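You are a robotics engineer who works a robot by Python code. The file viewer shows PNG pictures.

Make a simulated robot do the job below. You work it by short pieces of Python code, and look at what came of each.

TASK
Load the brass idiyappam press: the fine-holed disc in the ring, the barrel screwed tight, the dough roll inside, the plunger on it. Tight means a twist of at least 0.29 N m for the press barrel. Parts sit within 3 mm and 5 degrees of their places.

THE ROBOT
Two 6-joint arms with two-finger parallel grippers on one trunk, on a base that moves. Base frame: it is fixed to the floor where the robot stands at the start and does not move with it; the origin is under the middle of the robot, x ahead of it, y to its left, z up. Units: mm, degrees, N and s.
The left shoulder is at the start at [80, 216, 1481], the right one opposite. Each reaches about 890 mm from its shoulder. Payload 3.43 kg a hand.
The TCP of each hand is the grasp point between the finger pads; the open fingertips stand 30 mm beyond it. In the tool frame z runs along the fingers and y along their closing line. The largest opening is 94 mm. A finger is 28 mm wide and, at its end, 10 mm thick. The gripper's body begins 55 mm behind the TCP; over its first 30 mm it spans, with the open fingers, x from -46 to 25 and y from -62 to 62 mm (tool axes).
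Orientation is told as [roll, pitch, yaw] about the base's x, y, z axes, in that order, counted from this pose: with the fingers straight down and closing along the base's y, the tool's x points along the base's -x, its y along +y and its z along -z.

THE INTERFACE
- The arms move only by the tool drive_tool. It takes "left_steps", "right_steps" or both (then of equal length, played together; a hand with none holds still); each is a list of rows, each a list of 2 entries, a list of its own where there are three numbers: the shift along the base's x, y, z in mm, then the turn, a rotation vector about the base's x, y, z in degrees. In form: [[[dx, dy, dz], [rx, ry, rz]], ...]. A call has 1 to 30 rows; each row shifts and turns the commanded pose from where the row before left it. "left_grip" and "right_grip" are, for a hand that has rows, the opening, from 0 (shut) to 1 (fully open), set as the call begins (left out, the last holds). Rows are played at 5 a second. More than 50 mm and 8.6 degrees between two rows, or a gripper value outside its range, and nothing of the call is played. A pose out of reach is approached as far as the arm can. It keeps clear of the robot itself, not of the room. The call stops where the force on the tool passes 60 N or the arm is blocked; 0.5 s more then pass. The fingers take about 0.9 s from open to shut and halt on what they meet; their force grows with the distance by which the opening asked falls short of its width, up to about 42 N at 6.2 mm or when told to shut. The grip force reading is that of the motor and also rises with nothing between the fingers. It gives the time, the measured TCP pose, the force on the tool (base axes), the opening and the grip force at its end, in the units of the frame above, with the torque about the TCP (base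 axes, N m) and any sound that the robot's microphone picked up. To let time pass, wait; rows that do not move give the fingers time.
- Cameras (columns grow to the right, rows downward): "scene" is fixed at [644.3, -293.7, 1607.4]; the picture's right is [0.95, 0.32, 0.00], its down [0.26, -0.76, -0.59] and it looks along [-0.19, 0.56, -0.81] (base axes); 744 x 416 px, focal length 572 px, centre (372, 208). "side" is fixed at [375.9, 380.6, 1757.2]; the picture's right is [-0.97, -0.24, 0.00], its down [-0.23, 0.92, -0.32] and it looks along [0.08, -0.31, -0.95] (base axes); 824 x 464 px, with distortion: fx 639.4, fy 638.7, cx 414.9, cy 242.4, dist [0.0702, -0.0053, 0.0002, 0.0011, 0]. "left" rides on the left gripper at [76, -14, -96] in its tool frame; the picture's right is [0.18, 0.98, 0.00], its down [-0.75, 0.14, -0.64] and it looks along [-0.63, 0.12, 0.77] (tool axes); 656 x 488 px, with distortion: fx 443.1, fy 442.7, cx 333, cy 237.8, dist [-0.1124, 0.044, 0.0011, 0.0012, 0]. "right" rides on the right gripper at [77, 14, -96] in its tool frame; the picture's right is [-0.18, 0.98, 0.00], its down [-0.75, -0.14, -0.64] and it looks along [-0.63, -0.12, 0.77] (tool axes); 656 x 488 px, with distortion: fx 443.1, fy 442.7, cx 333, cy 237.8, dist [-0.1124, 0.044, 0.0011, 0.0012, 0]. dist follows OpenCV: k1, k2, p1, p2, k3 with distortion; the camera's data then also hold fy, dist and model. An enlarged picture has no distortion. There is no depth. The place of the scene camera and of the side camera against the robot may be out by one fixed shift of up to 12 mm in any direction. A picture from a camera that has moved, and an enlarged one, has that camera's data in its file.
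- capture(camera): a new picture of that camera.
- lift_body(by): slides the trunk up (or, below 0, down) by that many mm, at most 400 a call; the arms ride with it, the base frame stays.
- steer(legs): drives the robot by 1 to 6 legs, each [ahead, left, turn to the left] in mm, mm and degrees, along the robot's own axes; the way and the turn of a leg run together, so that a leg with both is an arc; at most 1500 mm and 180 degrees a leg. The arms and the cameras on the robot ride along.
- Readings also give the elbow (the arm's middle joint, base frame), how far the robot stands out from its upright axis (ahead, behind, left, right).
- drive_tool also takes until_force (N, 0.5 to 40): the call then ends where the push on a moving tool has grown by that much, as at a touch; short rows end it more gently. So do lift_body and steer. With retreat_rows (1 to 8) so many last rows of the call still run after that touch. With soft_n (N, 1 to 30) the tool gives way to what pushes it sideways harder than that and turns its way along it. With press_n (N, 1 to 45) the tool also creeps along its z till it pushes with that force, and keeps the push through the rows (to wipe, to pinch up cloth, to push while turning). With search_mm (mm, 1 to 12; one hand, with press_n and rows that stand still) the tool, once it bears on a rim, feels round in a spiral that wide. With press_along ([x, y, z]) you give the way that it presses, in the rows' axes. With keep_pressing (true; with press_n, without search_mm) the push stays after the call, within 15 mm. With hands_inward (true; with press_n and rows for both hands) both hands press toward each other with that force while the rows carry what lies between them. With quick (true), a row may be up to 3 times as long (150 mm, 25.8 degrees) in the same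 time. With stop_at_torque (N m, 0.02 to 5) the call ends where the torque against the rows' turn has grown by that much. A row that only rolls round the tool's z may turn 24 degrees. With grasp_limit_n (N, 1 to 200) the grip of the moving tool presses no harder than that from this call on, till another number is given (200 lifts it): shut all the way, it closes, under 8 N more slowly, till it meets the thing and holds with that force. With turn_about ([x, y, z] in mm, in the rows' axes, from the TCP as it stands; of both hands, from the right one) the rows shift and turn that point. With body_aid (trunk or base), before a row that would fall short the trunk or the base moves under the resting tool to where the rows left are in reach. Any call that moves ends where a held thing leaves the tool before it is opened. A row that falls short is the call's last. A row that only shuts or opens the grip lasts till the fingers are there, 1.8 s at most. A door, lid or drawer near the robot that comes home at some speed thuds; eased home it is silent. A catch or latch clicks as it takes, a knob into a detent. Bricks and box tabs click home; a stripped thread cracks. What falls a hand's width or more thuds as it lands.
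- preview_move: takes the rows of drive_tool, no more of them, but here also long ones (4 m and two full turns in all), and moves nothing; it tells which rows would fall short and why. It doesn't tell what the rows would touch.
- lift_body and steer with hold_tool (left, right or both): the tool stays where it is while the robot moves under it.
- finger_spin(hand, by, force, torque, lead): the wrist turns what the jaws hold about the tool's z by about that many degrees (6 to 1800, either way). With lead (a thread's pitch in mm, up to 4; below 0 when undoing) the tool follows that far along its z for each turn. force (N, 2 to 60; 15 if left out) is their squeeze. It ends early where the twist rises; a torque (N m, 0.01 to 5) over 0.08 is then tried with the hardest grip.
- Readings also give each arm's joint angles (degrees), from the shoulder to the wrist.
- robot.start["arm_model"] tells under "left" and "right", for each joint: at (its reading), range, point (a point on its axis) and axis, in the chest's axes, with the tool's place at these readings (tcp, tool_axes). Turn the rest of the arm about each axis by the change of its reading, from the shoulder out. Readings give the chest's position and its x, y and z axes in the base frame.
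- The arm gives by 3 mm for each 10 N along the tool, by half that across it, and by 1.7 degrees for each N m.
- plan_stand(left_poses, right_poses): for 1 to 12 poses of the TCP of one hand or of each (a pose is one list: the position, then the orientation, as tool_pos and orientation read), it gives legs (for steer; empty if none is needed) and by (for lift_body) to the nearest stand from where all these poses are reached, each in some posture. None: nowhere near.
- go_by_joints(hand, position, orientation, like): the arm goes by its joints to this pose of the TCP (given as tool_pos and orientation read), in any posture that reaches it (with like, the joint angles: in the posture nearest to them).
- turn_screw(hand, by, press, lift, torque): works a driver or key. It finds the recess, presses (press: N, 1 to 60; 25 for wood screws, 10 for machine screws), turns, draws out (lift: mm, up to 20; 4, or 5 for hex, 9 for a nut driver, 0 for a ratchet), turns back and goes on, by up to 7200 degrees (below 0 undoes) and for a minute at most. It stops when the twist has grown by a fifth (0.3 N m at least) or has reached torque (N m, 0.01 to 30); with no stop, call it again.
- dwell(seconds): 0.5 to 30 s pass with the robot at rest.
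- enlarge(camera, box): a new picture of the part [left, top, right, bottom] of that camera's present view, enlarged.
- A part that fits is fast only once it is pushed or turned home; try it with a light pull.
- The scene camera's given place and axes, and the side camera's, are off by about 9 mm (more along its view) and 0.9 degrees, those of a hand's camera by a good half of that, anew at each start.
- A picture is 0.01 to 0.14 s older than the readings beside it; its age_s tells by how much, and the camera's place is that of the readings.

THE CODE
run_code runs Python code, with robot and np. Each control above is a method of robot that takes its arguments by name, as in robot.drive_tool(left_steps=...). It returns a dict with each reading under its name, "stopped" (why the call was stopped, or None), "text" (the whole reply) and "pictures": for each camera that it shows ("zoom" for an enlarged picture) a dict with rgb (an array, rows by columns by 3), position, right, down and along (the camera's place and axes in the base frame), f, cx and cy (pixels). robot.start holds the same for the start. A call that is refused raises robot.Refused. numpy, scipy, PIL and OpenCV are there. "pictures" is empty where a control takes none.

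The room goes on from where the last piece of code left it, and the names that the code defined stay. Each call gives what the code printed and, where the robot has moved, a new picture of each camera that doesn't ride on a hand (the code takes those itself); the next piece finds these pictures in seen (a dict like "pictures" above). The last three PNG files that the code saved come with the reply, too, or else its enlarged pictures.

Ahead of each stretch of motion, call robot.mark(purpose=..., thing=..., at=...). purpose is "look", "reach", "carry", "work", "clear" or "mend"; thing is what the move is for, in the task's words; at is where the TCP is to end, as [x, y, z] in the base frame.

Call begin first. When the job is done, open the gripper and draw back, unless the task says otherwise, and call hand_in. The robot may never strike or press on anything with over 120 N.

Request:
begin()

```text
The code runs in /workdir/runs/start0.
clock: 0.0
left_tool_pos: [455.4, 427.7, 1017.5]
left_orientation: [-0.1, 0.0, 0.1]
left_force: [-0.8, 0.4, 0.5]
left_ft_torque: [0.0, -0.03, 0.03]
left_opening: 93.9
left_finger_force: 0.1
left_joint angles: [29.4, 13.9, 0.0, 98.2, 0.0, -112.1, -29.4]
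left_elbow: [187.6, 273.1, 1138.4]
right_tool_pos: [386.3, -52.3, 1016.6]
right_orientation: [0.1, -0.2, 0.1]
right_force: [0.8, -0.7, -0.1]
right_ft_torque: [0.0, -0.04, 0.01]
right_opening: 94.0
right_finger_force: 0.0
right_joint angles: [-28.1, 1.0, 0.0, 114.4, -0.1, -115.2, 28.0]
right_elbow: [119.5, -194.7, 1120.8]
trunk travel left (down, up): [-813.0, 27.0]
robot x, y, heading: [-0.9, 0.1, -0.1]
stands out: [508.0, 332.0, 490.0, 310.0]
chest position: [1.1, 1.0, 1481.1]
chest axes: [[1.0, 0.0, -0.0002], [0.0, 1.0, -0.0001], [0.0002, 0.0001, 1.0]]
at 0 s; pictures: scene, side
```

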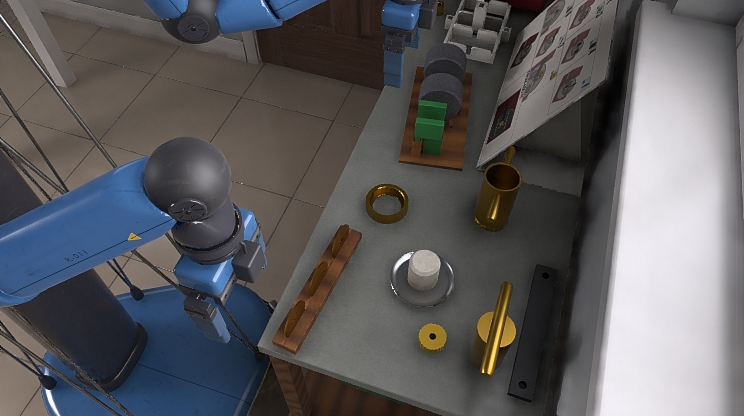

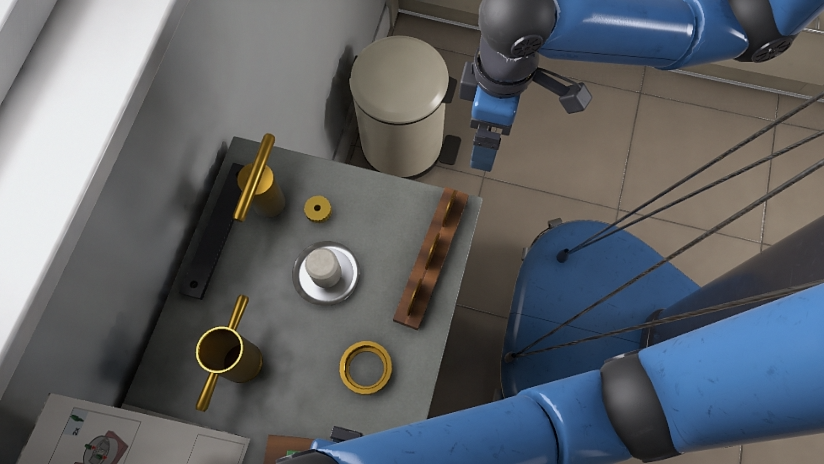

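```python
from PIL import Image
import cv2, json
print(robot.start.keys())
for k,v in robot.start['pictures'].items():
    print(k,{a:(b if a!='rgb' else b.shape) for a,b in v.items()})
print(robot.start['arm_model'])
def save(p,name):
    Image.fromarray(p['rgb'] if isinstance(p,dict) else p).save(name)
a=robot.enlarge(camera='scene',box=[260,130,580,416]); 
print(a['text']); za=a['pictures']['zoom']; print({k:(b if k!='rgb' else b.shape) for k,b in za.items()})
b=robot.enlarge(camera='side',box=[160,120,490,430]); zb=b['pictures']['zoom']
save(za,'a.png'); save(zb,'b.png')
```

```text
dict_keys(['stopped', 'text', 'clock', 'left_tool_pos', 'left_orientation', 'left_force', 'left_ft_torque', 'left_opening', 'left_finger_force', 'left_joint angles', 'left_elbow', 'right_tool_pos', 'right_orientation', 'right_force', 'right_ft_torque', 'right_opening', 'right_finger_force', 'right_joint angles', 'right_elbow', 'trunk travel left (down, up)', 'robot x, y, heading', 'stands out', 'chest position', 'chest axes', 'pictures', 'arm_model'])
scene {'position': array([ 644.3, -293.7, 1607.4]), 'right': array([0.9479, 0.3187, 0.    ]), 'down': array([ 0.2571, -0.7649, -0.5906]), 'along': array([-0.1882,  0.5598, -0.8069]), 'f': 571.5, 'cx': 372.0, 'cy': 208.0, 'age_s': 0.032, 'rgb': (416, 744, 3)}
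right {'position': array([ 308.5,  -38.3, 1113.4]), 'right': array([0.1822, 0.9833, 0.0022]), 'down': array([ 0.7517, -0.1406,  0.6443]), 'along': array([ 0.6338, -0.1158, -0.7648]), 'f': 443.1, 'cx': 333.0, 'cy': 237.8, 'fy': 442.7, 'dist': array([-0.1124,  0.044 ,  0.0011,  0.0012,  0.    ]), 'model': 'radial', 'age_s': 0.027, 'rgb': (488, 656, 3)}
left {'position': array([ 379.3,  413.6, 1115.5]), 'right': array([-1.836e-01,  9.830e-01, -2.000e-04]), 'down': array([0.7538, 0.141 , 0.6418]), 'along': array([ 0.6309,  0.1177, -0.7669]), 'f': 443.1, 'cx': 333.0, 'cy': 237.8, 'fy': 442.7, 'dist': array([-0.1124,  0.044 ,  0.0011,  0.0012,  0.    ]), 'model': 'radial', 'age_s': 0.021, 'rgb': (488, 656, 3)}
side {'position': array([ 375.9,  380.6, 1757.2]), 'right': array([-0.9711, -0.2386,  0.    ]), 'down': array([-0.2257,  0.9187, -0.3243]), 'along': array([ 0.0774, -0.3149, -0.946 ]), 'f': 639.4, 'cx': 414.9, 'cy': 242.4, 'fy': 638.7, 'dist': array([ 0.0702, -0.0053,  0.0002,  0.0011,  0.    ]), 'model': 'radial', 'age_s': 0.029, 'rgb': (464, 824, 3)}
{'left': {'at': [29.41, 13.92, 0.0, 98.15, 0.0, -112.07, -29.41], 'range': [[-107.0, 107.0], [-66.0, 124.0], [0.0, 0.0], [2.0, 147.0], [-164.0, 164.0], [-115.0, 115.0], [-172.0, 172.0]], 'point': [[79.7, 215.5, 102.1], [79.7, 215.5, 0.2], [102.5, 228.4, -105.3], [187.0, 276.0, -342.6], [281.2, 329.1, -338.7], [455.5, 427.4, -257.6], [455.5, 427.4, -327.6]], 'axis': [[-0.0002, -0.0001, 1.0], [0.4911, -0.8711, 0.0], [0.0, 0.0, 0.0], [0.4911, -0.8711, 0.0], [-0.8072, -0.4551, -0.3759], [0.4911, -0.8711, 0.0], [-0.0002, -0.0001, 1.0]], 'slides': [False, False, False, False, False, False, False], 'tcp': [455.5, 427.4, -462.6], 'tool_axes': [[-1.0, 0.0, -0.0002], [0.0, 1.0, 0.0001], [0.0002, 0.0001, -1.0]]}, 'right': {'at': [-28.06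, 1.0, 0.0, 114.41, -0.05, -115.17, 27.98], 'range': [[-107.0, 107.0], [-66.0, 124.0], [0.0, 0.0], [2.0, 147.0], [-164.0, 164.0], [-115.0, 115.0], [-172.0, 172.0]], 'point': [[79.7, -215.7, 102.1], [79.7, -215.7, 0.2], [81.4, -214.8, -108.5], [118.0, -195.3, -361.5], [213.0, -144.7, -351.3], [385.1, -52.9, -258.7], [385.4, -52.9, -328.7]], 'axis': [[0.0002, 0.0001, -1.0], [0.4704, -0.8825, 0.0], [0.0, 0.0, 0.0], [0.4704, -0.8825, 0.0], [0.797, 0.4249, 0.4292], [0.47, -0.8826, 0.0008], [0.0042, 0.0013, -1.0]], 'slides': [False, False, False, False, False, False, False], 'tcp': [386.0, -52.7, -463.7], 'tool_axes': [[-1.0, -0.001, -0.0042], [-0.001, 1.0, 0.0013], [0.0042, 0.0013, -1.0]]}}
1.45 times; it has an f, cx and cy of its own
{'position': array([ 644.3, -293.7, 1607.4]), 'right': array([0.9479, 0.3187, 0.    ]), 'down': array([ 0.2571, -0.7649, -0.5906]), 'along': array([-0.1882,  0.5598, -0.8069]), 'f': 831.2, 'cx': 302.2, 'cy': 113.5, 'age_s': 0.032, 'rgb': (416, 744, 3)}
at 0 s; pictures: a.png, b.png
```

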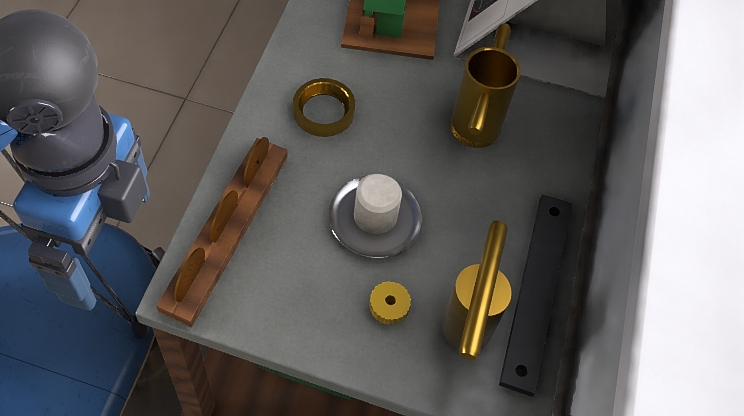

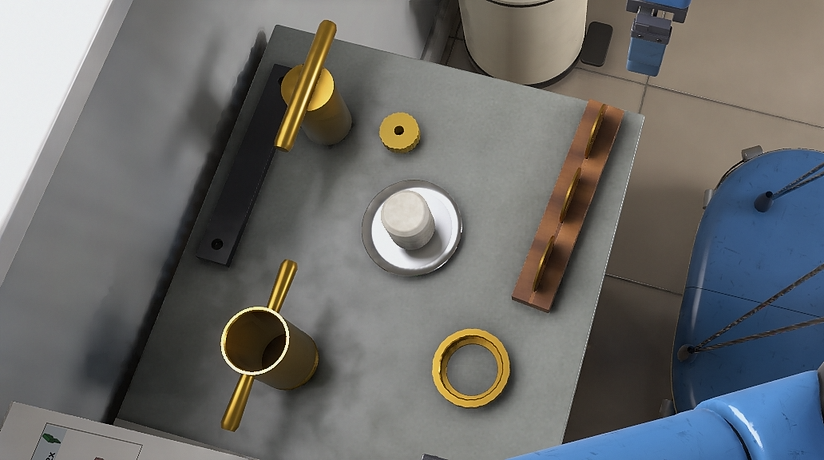

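```python
Z={}
def zoom(cam,box,name):
    r=robot.enlarge(camera=cam,box=box); Z[name]=r['pictures']['zoom']; save(Z[name],name+'.png'); return Z[name]
zoom('scene',[270,215,380,360],'sc_rack')
save(robot.start['pictures']['right'],'r0.png'); save(robot.start['pictures']['left'],'l0.png')
```

```text
at 0 s; pictures: sc_rack.png, r0.png, l0.png
```

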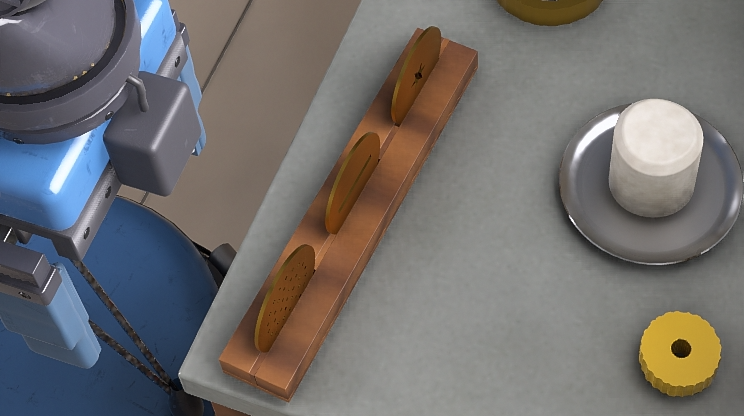

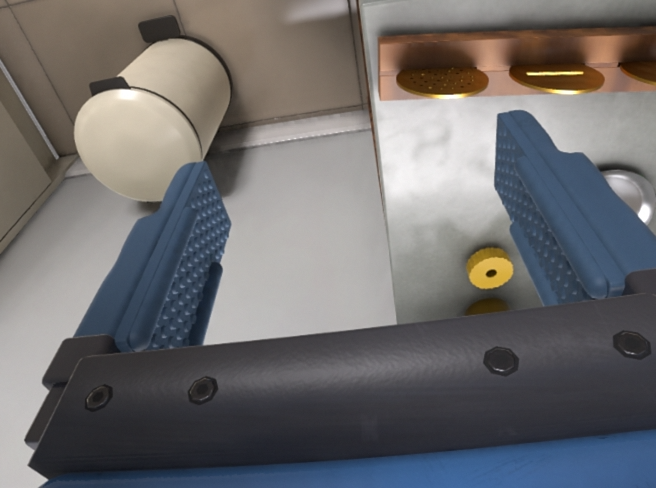

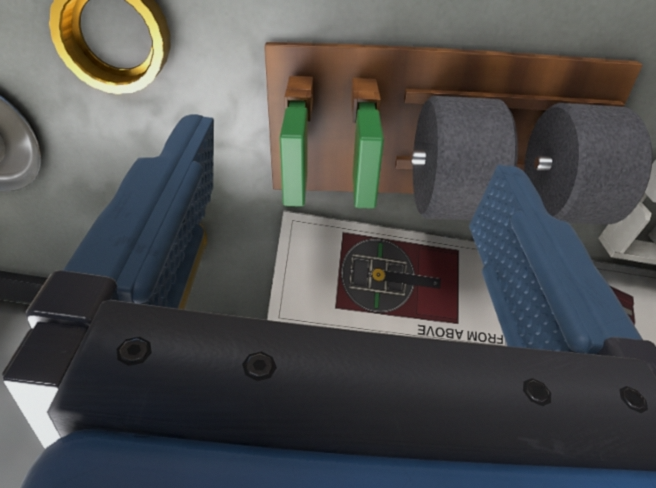

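```python
zoom('scene',[350,175,425,235],'sc_ring')
zoom('scene',[455,135,545,240],'sc_barrel')
zoom('side',[325,330,410,405],'si_ring')
```

```text
at 0 s; pictures: sc_ring.png, sc_barrel.png, si_ring.png
```

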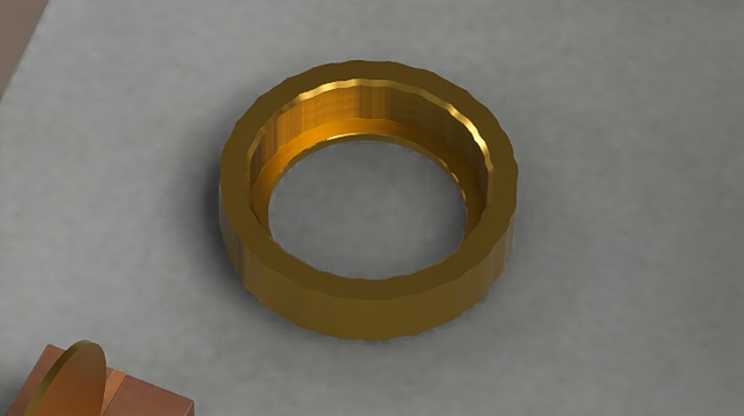

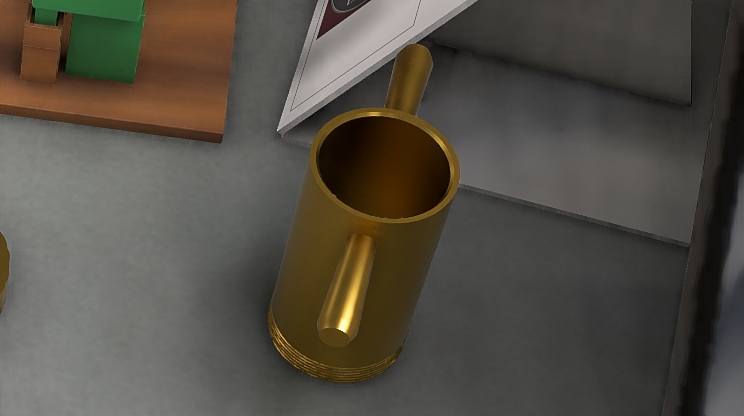

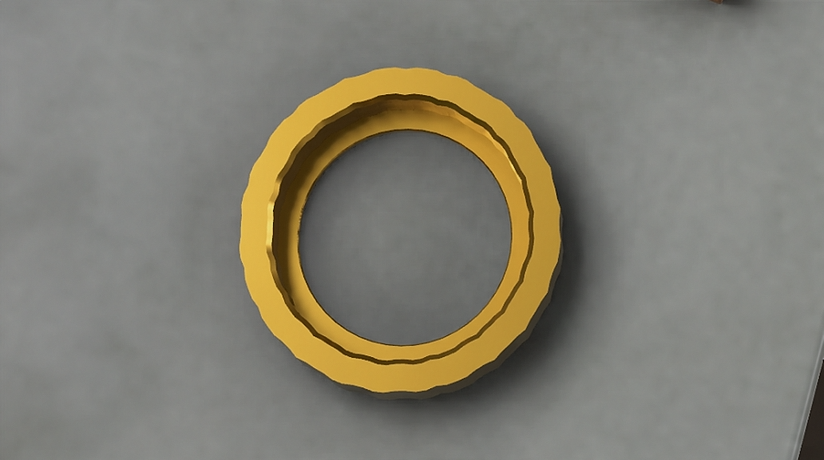

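```python
zoom('side',[175,285,285,420],'si_barrel')
zoom('side',[215,125,345,235],'si_plunger')
zoom('scene',[455,270,545,385],'sc_plunger')
```

```text
at 0 s; pictures: si_barrel.png, si_plunger.png, sc_plunger.png
```

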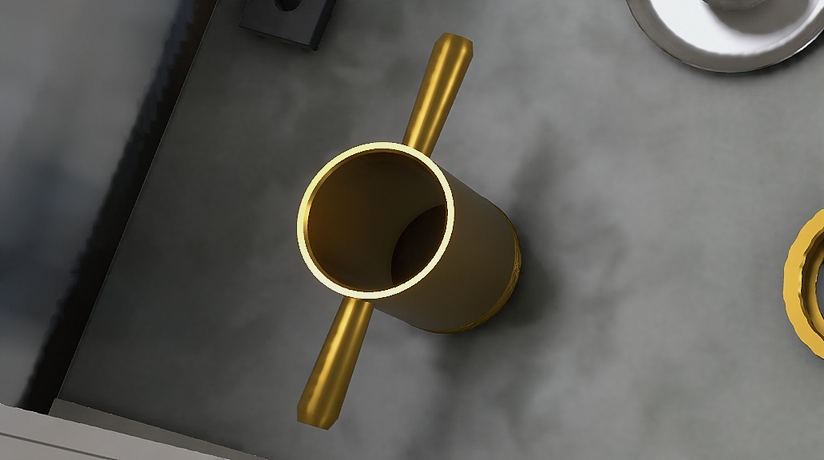

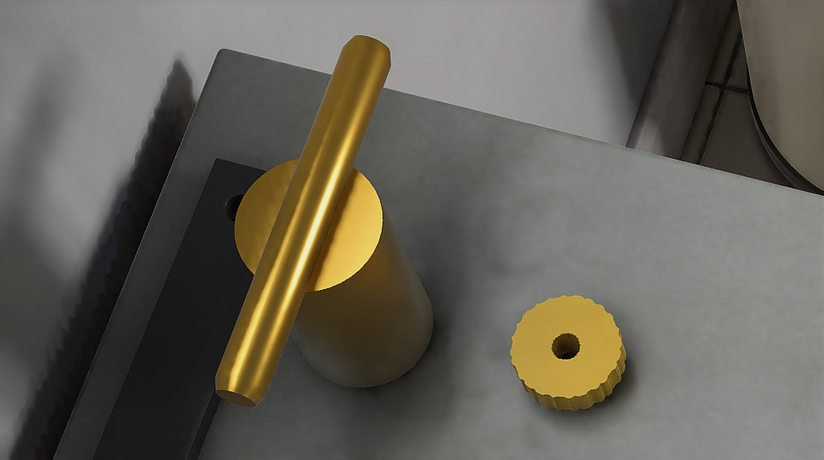

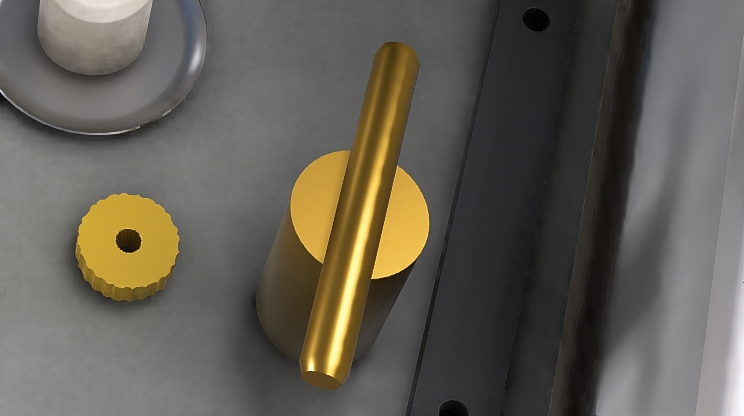

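```python
zoom('side',[380,180,490,335],'si_rack')
zoom('side',[280,230,370,310],'si_dough')
zoom('scene',[380,240,465,315],'sc_dough')
```

```text
at 0 s; pictures: si_rack.png, si_dough.png, sc_dough.png
```

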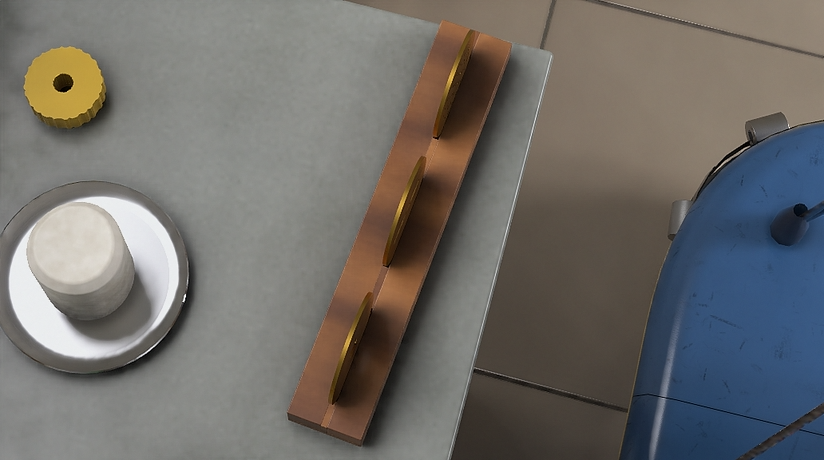

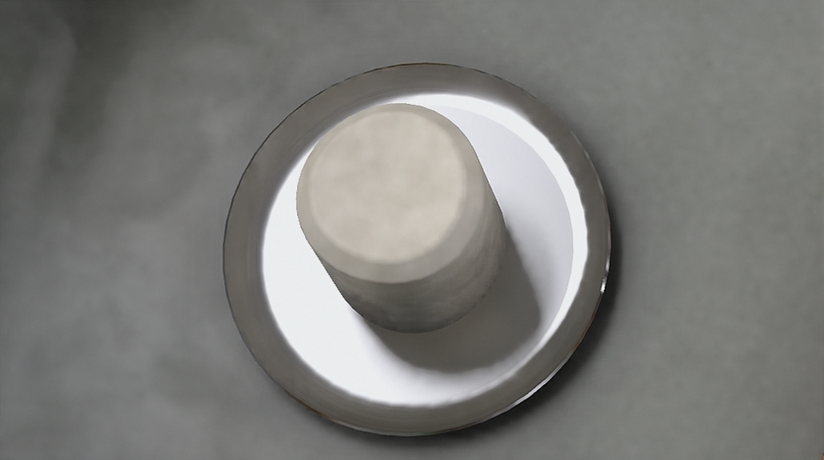

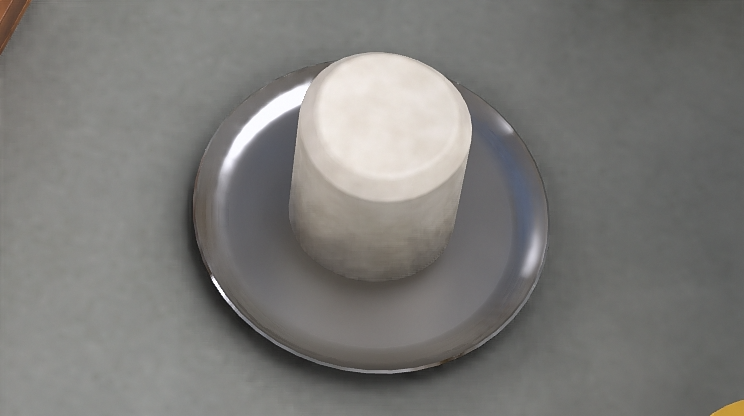

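```python
zoom('right',[370,10,520,120],'r_disc')
zoom('left',[30,0,190,120],'l_ring')
zoom('scene',[265,285,335,360],'sc_disc')
```

```text
at 0 s; pictures: r_disc.png, l_ring.png, sc_disc.png
```

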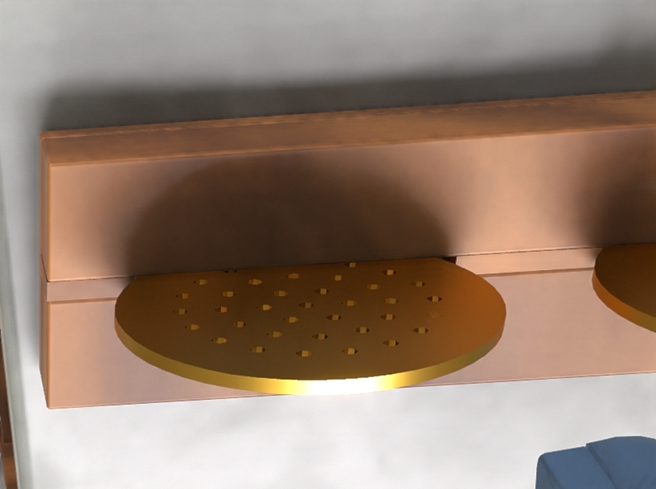

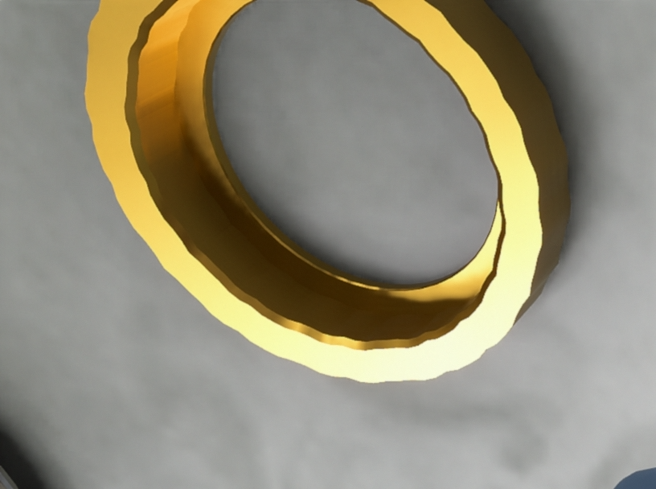

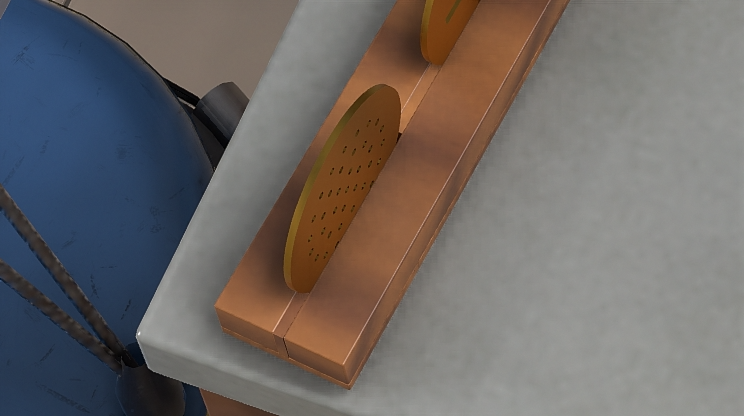

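```python
from scipy.spatial.transform import Rotation as Rot
from scipy.optimize import least_squares
np.set_printoptions(precision=2,suppress=True,linewidth=160)
def camR(p): 
    M=np.array([p['right'],p['down'],p['along']],float); U,_,Vt=np.linalg.svd(M); return U@Vt
def K(p): return np.array([[p['f'],0,p['cx']],[0,p.get('fy',p['f']),p['cy']],[0,0,1]],float)
def ray(p,uv):
    d=np.array(p.get('dist',np.zeros(5)),float)
    n=cv2.undistortPoints(np.array([[uv]],float),K(p),d)[0,0]
    v=camR(p).T@np.array([n[0],n[1],1.]); return np.array(p['position'],float),v/np.linalg.norm(v)
def proj(p,X):
    X=np.atleast_2d(np.array(X,float)); Xc=(X-p['position'])@camR(p).T
    return cv2.projectPoints(Xc,np.zeros(3),np.zeros(3),K(p),np.array(p.get('dist',np.zeros(5)),float))[0][:,0]
def tri(obs):
    A=np.zeros((3,3));b=np.zeros(3);rs=[ray(p,uv) for p,uv in obs]
    for o,v in rs:
        M=np.eye(3)-np.outer(v,v);A+=M;b+=M@o
    X=np.linalg.solve(A,b)
    return X,[round(float(np.linalg.norm(np.cross(X-o,v))),1) for o,v in rs]
def onz(p,uv,z):
    o,v=ray(p,uv); return o+v*(z-o[2])/v[2]
P0=robot.start['pictures']
Z['r0']=P0['right'];Z['l0']=P0['left'];Z['sc0']=P0['scene'];Z['si0']=P0['side']
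pts={'ring':[('sc_ring',(369,180)),('si_ring',(400,230))],
'nut':[('sc_plunger',(128,240)),('si_plunger',(566,346))],
'nut3':[('sc_plunger',(128,240)),('si_plunger',(566,346)),('r0',(491,272))],
'barrel':[('sc_barrel',(384,165)),('si_barrel',(376,220))],
'dough':[('sc_dough',(384,117)),('si_dough',(386,186))],
'plunger':[('sc_plunger',(360,215)),('si_plunger',(308,224))],
'rackA':[('sc_disc',(215,306)),('si_rack',(512,43))],
'rackA3':[('sc_disc',(215,306)),('si_rack',(512,43)),('r_disc',(48,166))],
'rackB':[('sc_disc',(346,367)),('si_rack',(442,20))],
'rackB3':[('sc_disc',(346,367)),('si_rack',(442,20)),('r_disc',(48,408))],
}
for k,o in pts.items(): print(k,*tri([(Z[n],uv) for n,uv in o]))
zoom('scene',[160,220,290,355],'sc_rh'); zoom('side',[440,60,600,180],'si_rh'); zoom('scene',[365,0,480,175],'sc_lh')
```

```text
ring [478.48 272.8  821.75] [2.6, 2.6]
nut [616.34  53.87 830.23] [3.3, 3.3]
nut3 [616.08  54.03 826.4 ] [4.2, 3.2, 1.8]
barrel [656.91 305.69 918.96] [0.8, 0.8]
dough [576.22 148.42 870.34] [2.4, 2.4]
plunger [697.15  57.17 904.38] [2.5, 2.5]
rackA [394.09 -24.79 825.82] [6.0, 6.0]
rackA3 [394.43 -24.44 826.65] [5.7, 6.3, 0.8]
rackB [433.21 -29.21 825.55] [5.9, 5.9]
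rackB3 [433.13 -28.81 825.53] [5.8, 6.0, 0.7]
at 0 s; pictures: sc_rh.png, si_rh.png, sc_lh.png
```

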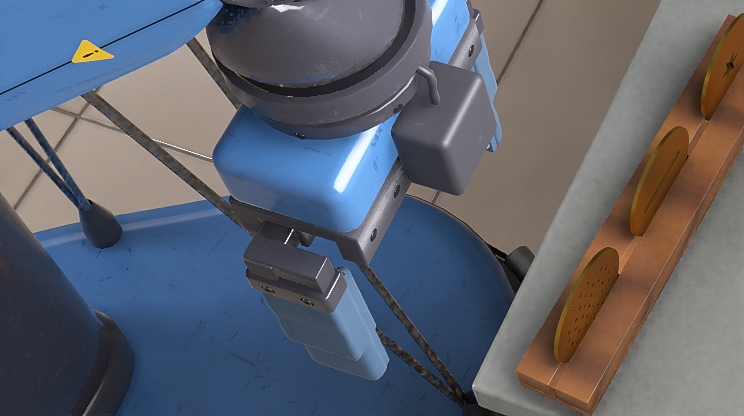

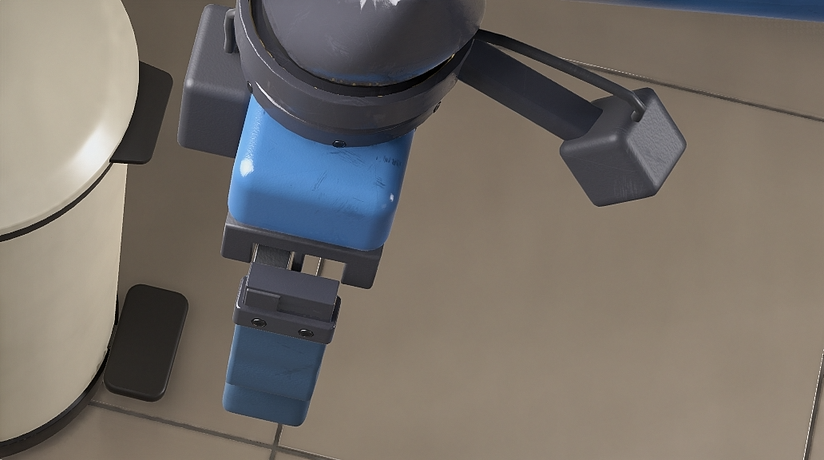

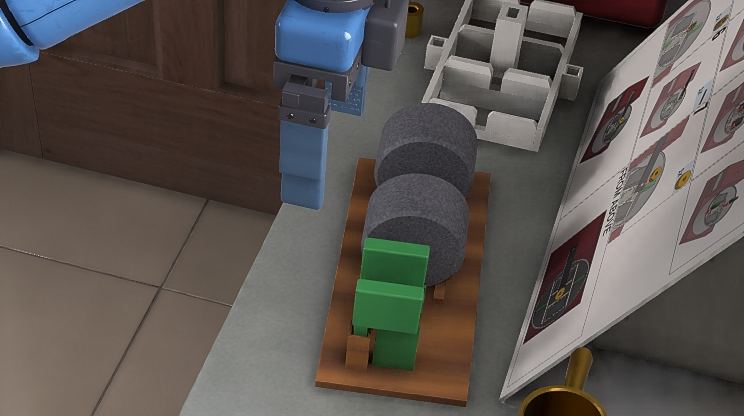

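```python
R0=np.diag([-1.,1,-1])
def Rori(o): return Rot.from_euler('xyz',o,degrees=True).as_matrix()@R0
def oriR(R): return Rot.from_matrix(R@R0.T).as_euler('xyz',degrees=True)
def pose(st,h): return np.array(st[h+'_tool_pos'],float),Rori(st[h+'_orientation'])
S0=robot.start
for h in('left','right'):
    t,R=pose(S0,h); p=P0[h]; print(h,R.T@(p['position']-t),'\n',np.round(camR(p)@R,4).tolist())
def crop(name,box,s=3,marks=None,grid=10):
    im=Z[name]['rgb'] if isinstance(name,str) else name
    l,t,r,b=box; c=cv2.resize(im[t:b,l:r],None,fx=s,fy=s,interpolation=cv2.INTER_CUBIC).copy()
    return c
def overlay(name,curves,cam=None,col=(255,0,0)):
    p=cam or Z[name]; im=Z[name]['rgb'].copy()
    for c in curves:
        uv=proj(p,c)
        for q in uv:
            if 0<=q[0]<im.shape[1]-.5 and 0<=q[1]<im.shape[0]-.5: im[int(round(q[1])),int(round(q[0]))]=col
    return im
def seg(a,b,n=60): return np.linspace(a,b,n)
def fingers(st,h,op=None):
    t,R=pose(st,h); w=(op or st[h+'_opening'])/2; cs=[]
    for s in(-1,1):
        for y in(w,w+10):
            c=[[-14,s*y,0],[-14,s*y,30],[14,s*y,30],[14,s*y,0]]
            for i in range(3): cs.append(seg(c[i],c[i+1],40)@R.T+t)
    return cs
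zoom('right',[110,140,270,300],'r_f1');zoom('right',[460,90,620,250],'r_f2')
save(np.hstack([overlay('r_f1',fingers(S0,'right')),overlay('r_f2',fingers(S0,'right'))]),'a.png')
zoom('scene',[175,285,245,350],'sc_rf'); zoom('side',[455,115,525,180],'si_rf'); zoom('scene',[370,25,430,95],'sc_lf')
save(np.hstack([overlay('sc_rf',fingers(S0,'right')),overlay('sc_lf',fingers(S0,'left'))]),'b.png')
save(overlay('si_rf',fingers(S0,'right')),'c.png')
```

```text
left [ 76.12 -14.14 -97.98] 
 [[0.1819, 0.9833, -0.0015], [-0.7541, 0.1385, -0.642], [-0.6311, 0.1179, 0.7667]]
right [ 77.44  14.31 -97.05] 
 [[-0.1839, 0.9829, 0.0002], [-0.7537, -0.1409, -0.6419], [-0.6309, -0.1182, 0.7668]]
at 0 s; pictures: sc_lf.png, b.png, c.png
```

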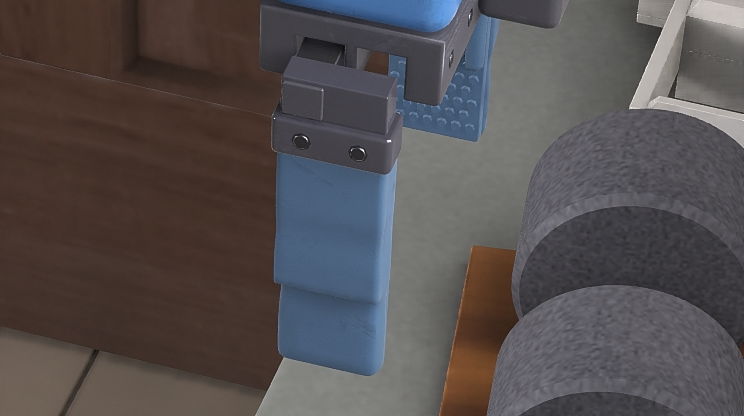

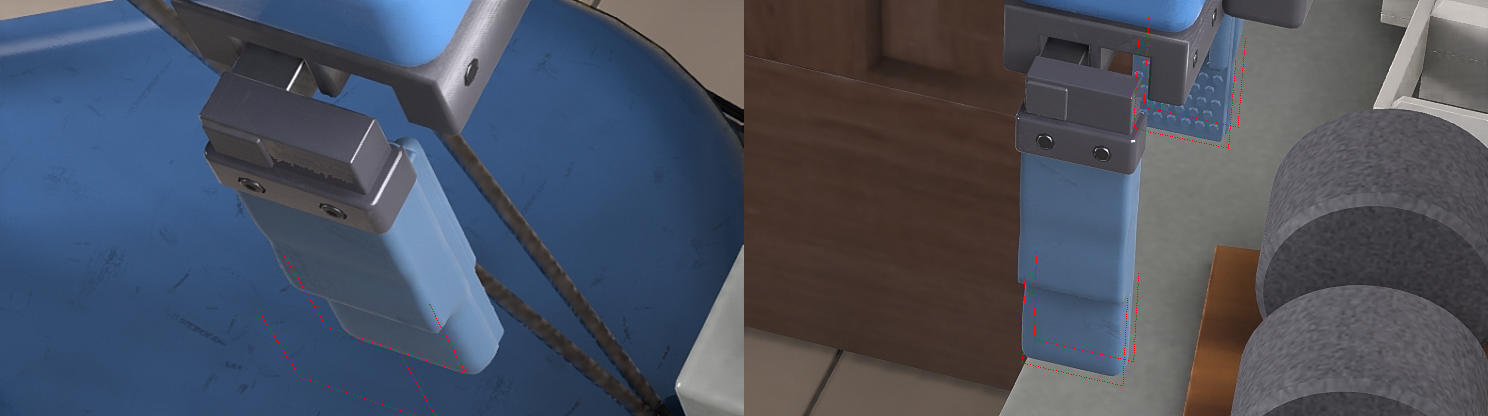

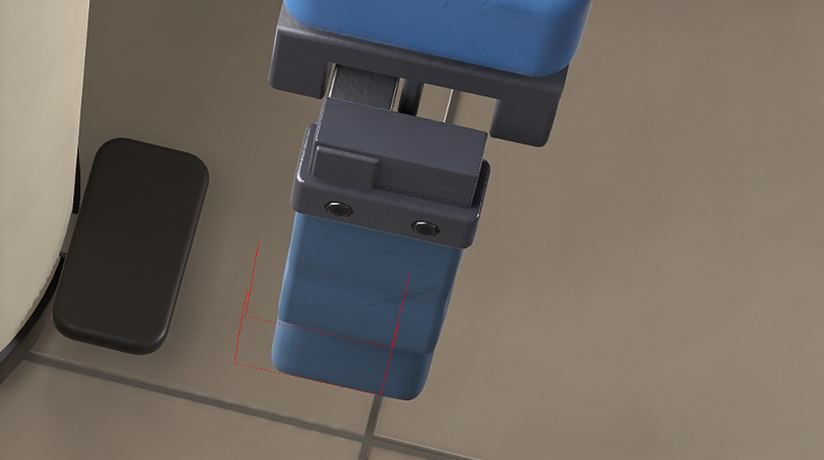

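```python
def zoom(cam,box,name,sv=False):
    r=robot.enlarge(camera=cam,box=[float(x) for x in box]); Z[name]=dict(r['pictures']['zoom']); Z[name]['cam']=cam
    if sv: save(Z[name],name+'.png')
    return Z[name]
zoom('left',[90,95,250,255],'l_f1');zoom('left',[440,145,600,305],'l_f2')
save(np.hstack([overlay('r_f1',fingers(S0,'right')),overlay('r_f2',fingers(S0,'right'))]),'a.png')
save(np.hstack([overlay('l_f1',fingers(S0,'left')),overlay('l_f2',fingers(S0,'left'))]),'b.png')
zoom('left',[240,20,440,230],'l_base'); zoom('scene',[390,90,490,180],'sc_base'); 
def hs(*ims):
    H=max(i.shape[0] for i in ims); return np.hstack([np.pad(i,((0,H-i.shape[0]),(0,0),(0,0))) for i in ims])
save(hs(Z['l_base']['rgb'],Z['sc_base']['rgb']),'c.png')
for n in ['r_f1','r_f2','r_disc','l_f1','l_base']: print(n,{k:v for k,v in Z[n].items() if k!='rgb'})
c=robot.capture(camera='right'); print(c.keys(), c['text'])
```

```text
r_f1 {'position': array([ 308.5,  -38.3, 1113.4]), 'right': array([0.18, 0.98, 0.  ]), 'down': array([ 0.75, -0.14,  0.64]), 'along': array([ 0.63, -0.12, -0.76]), 'f': 1308.4, 'cx': 762.2, 'cy': 299.6, 'age_s': 0.027}
r_f2 {'position': array([ 308.5,  -38.3, 1113.4]), 'right': array([0.18, 0.98, 0.  ]), 'down': array([ 0.75, -0.14,  0.64]), 'along': array([ 0.63, -0.12, -0.76]), 'f': 1285.6, 'cx': -295.7, 'cy': 452.6, 'age_s': 0.027}
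r_disc {'position': array([ 308.5,  -38.3, 1113.4]), 'right': array([0.18, 0.98, 0.  ]), 'down': array([ 0.75, -0.14,  0.64]), 'along': array([ 0.63, -0.12, -0.76]), 'f': 1807.6, 'cx': -146.7, 'cy': 974.2, 'age_s': 0.027}
l_f1 {'position': array([ 379.3,  413.6, 1115.5]), 'right': array([-0.18,  0.98, -0.  ]), 'down': array([0.75, 0.14, 0.64]), 'along': array([ 0.63,  0.12, -0.77]), 'f': 1295.1, 'cx': 821.5, 'cy': 437.2, 'age_s': 0.021, 'cam': 'left'}
l_base {'position': array([ 379.3,  413.6, 1115.5]), 'right': array([-0.18,  0.98, -0.  ]), 'down': array([0.75, 0.14, 0.64]), 'along': array([ 0.63,  0.12, -0.77]), 'f': 995.5, 'cx': 312.0, 'cy': 506.3, 'age_s': 0.021, 'cam': 'left'}
dict_keys(['stopped', 'text', 'taken', 'pictures']) taken
at 0 s; pictures: a.png, b.png, c.png
```

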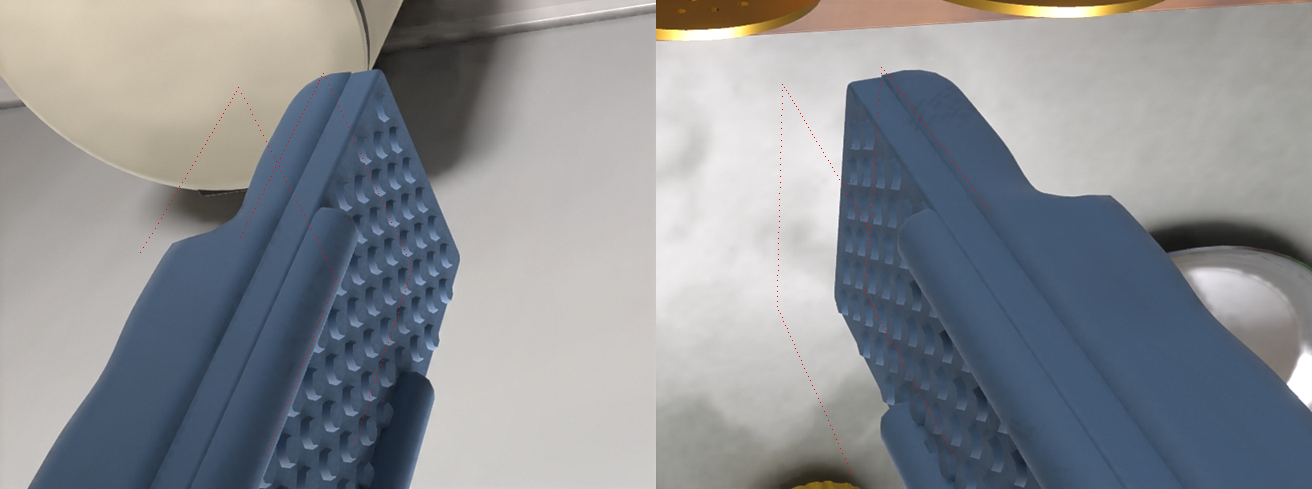

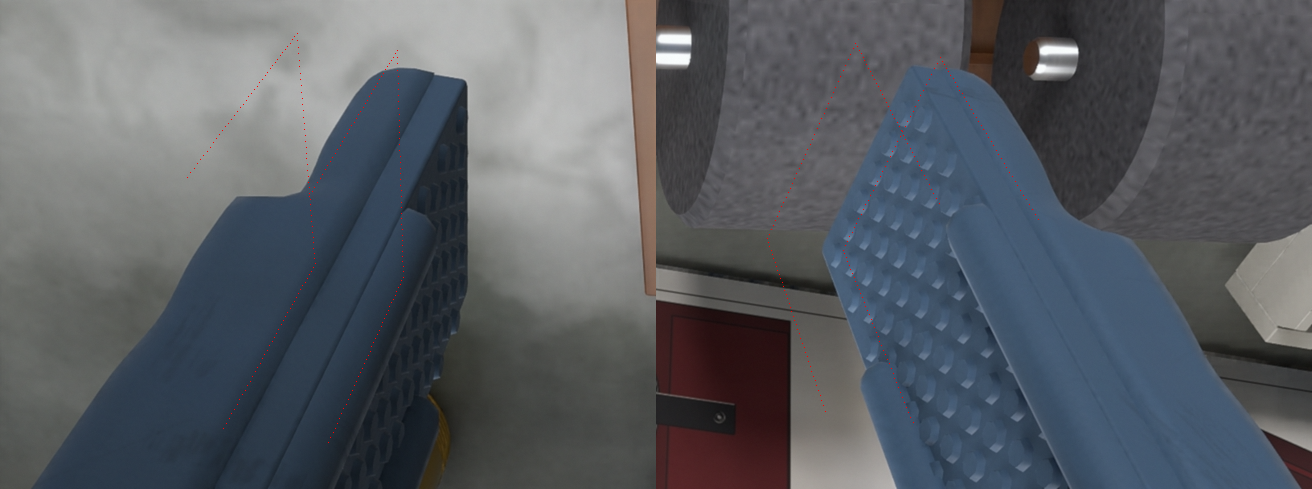

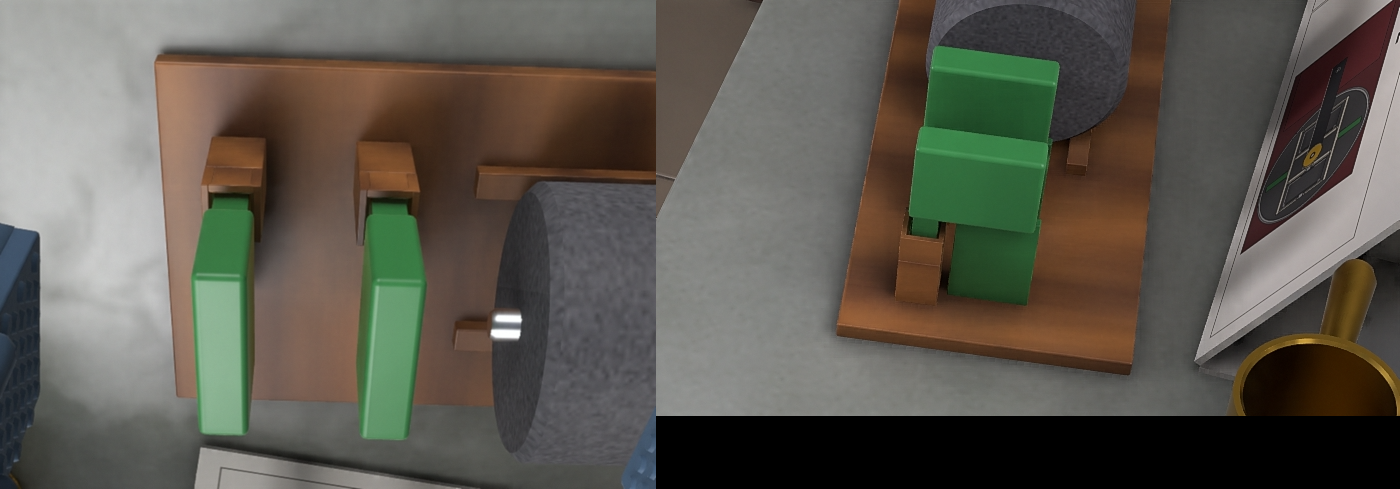

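```python
zoom('side',[165,255,245,315],'si_bar'); zoom('scene',[515,250,575,300],'sc_bar')
zoom('side',[225,405,335,464],'si_base'); zoom('right',[440,225,545,320],'r_nut')
zoom('right',[490,10,656,130],'r_disc2'); zoom('side',[425,175,495,240],'si_disc')
save(hs(Z['si_bar']['rgb'],Z['sc_bar']['rgb']),'a.png')
save(hs(Z['si_base']['rgb'],Z['r_nut']['rgb']),'b.png')
save(hs(Z['si_disc']['rgb'],Z['r_disc2']['rgb']),'c.png')
```

```text
at 0 s; pictures: a.png, b.png, c.png
```

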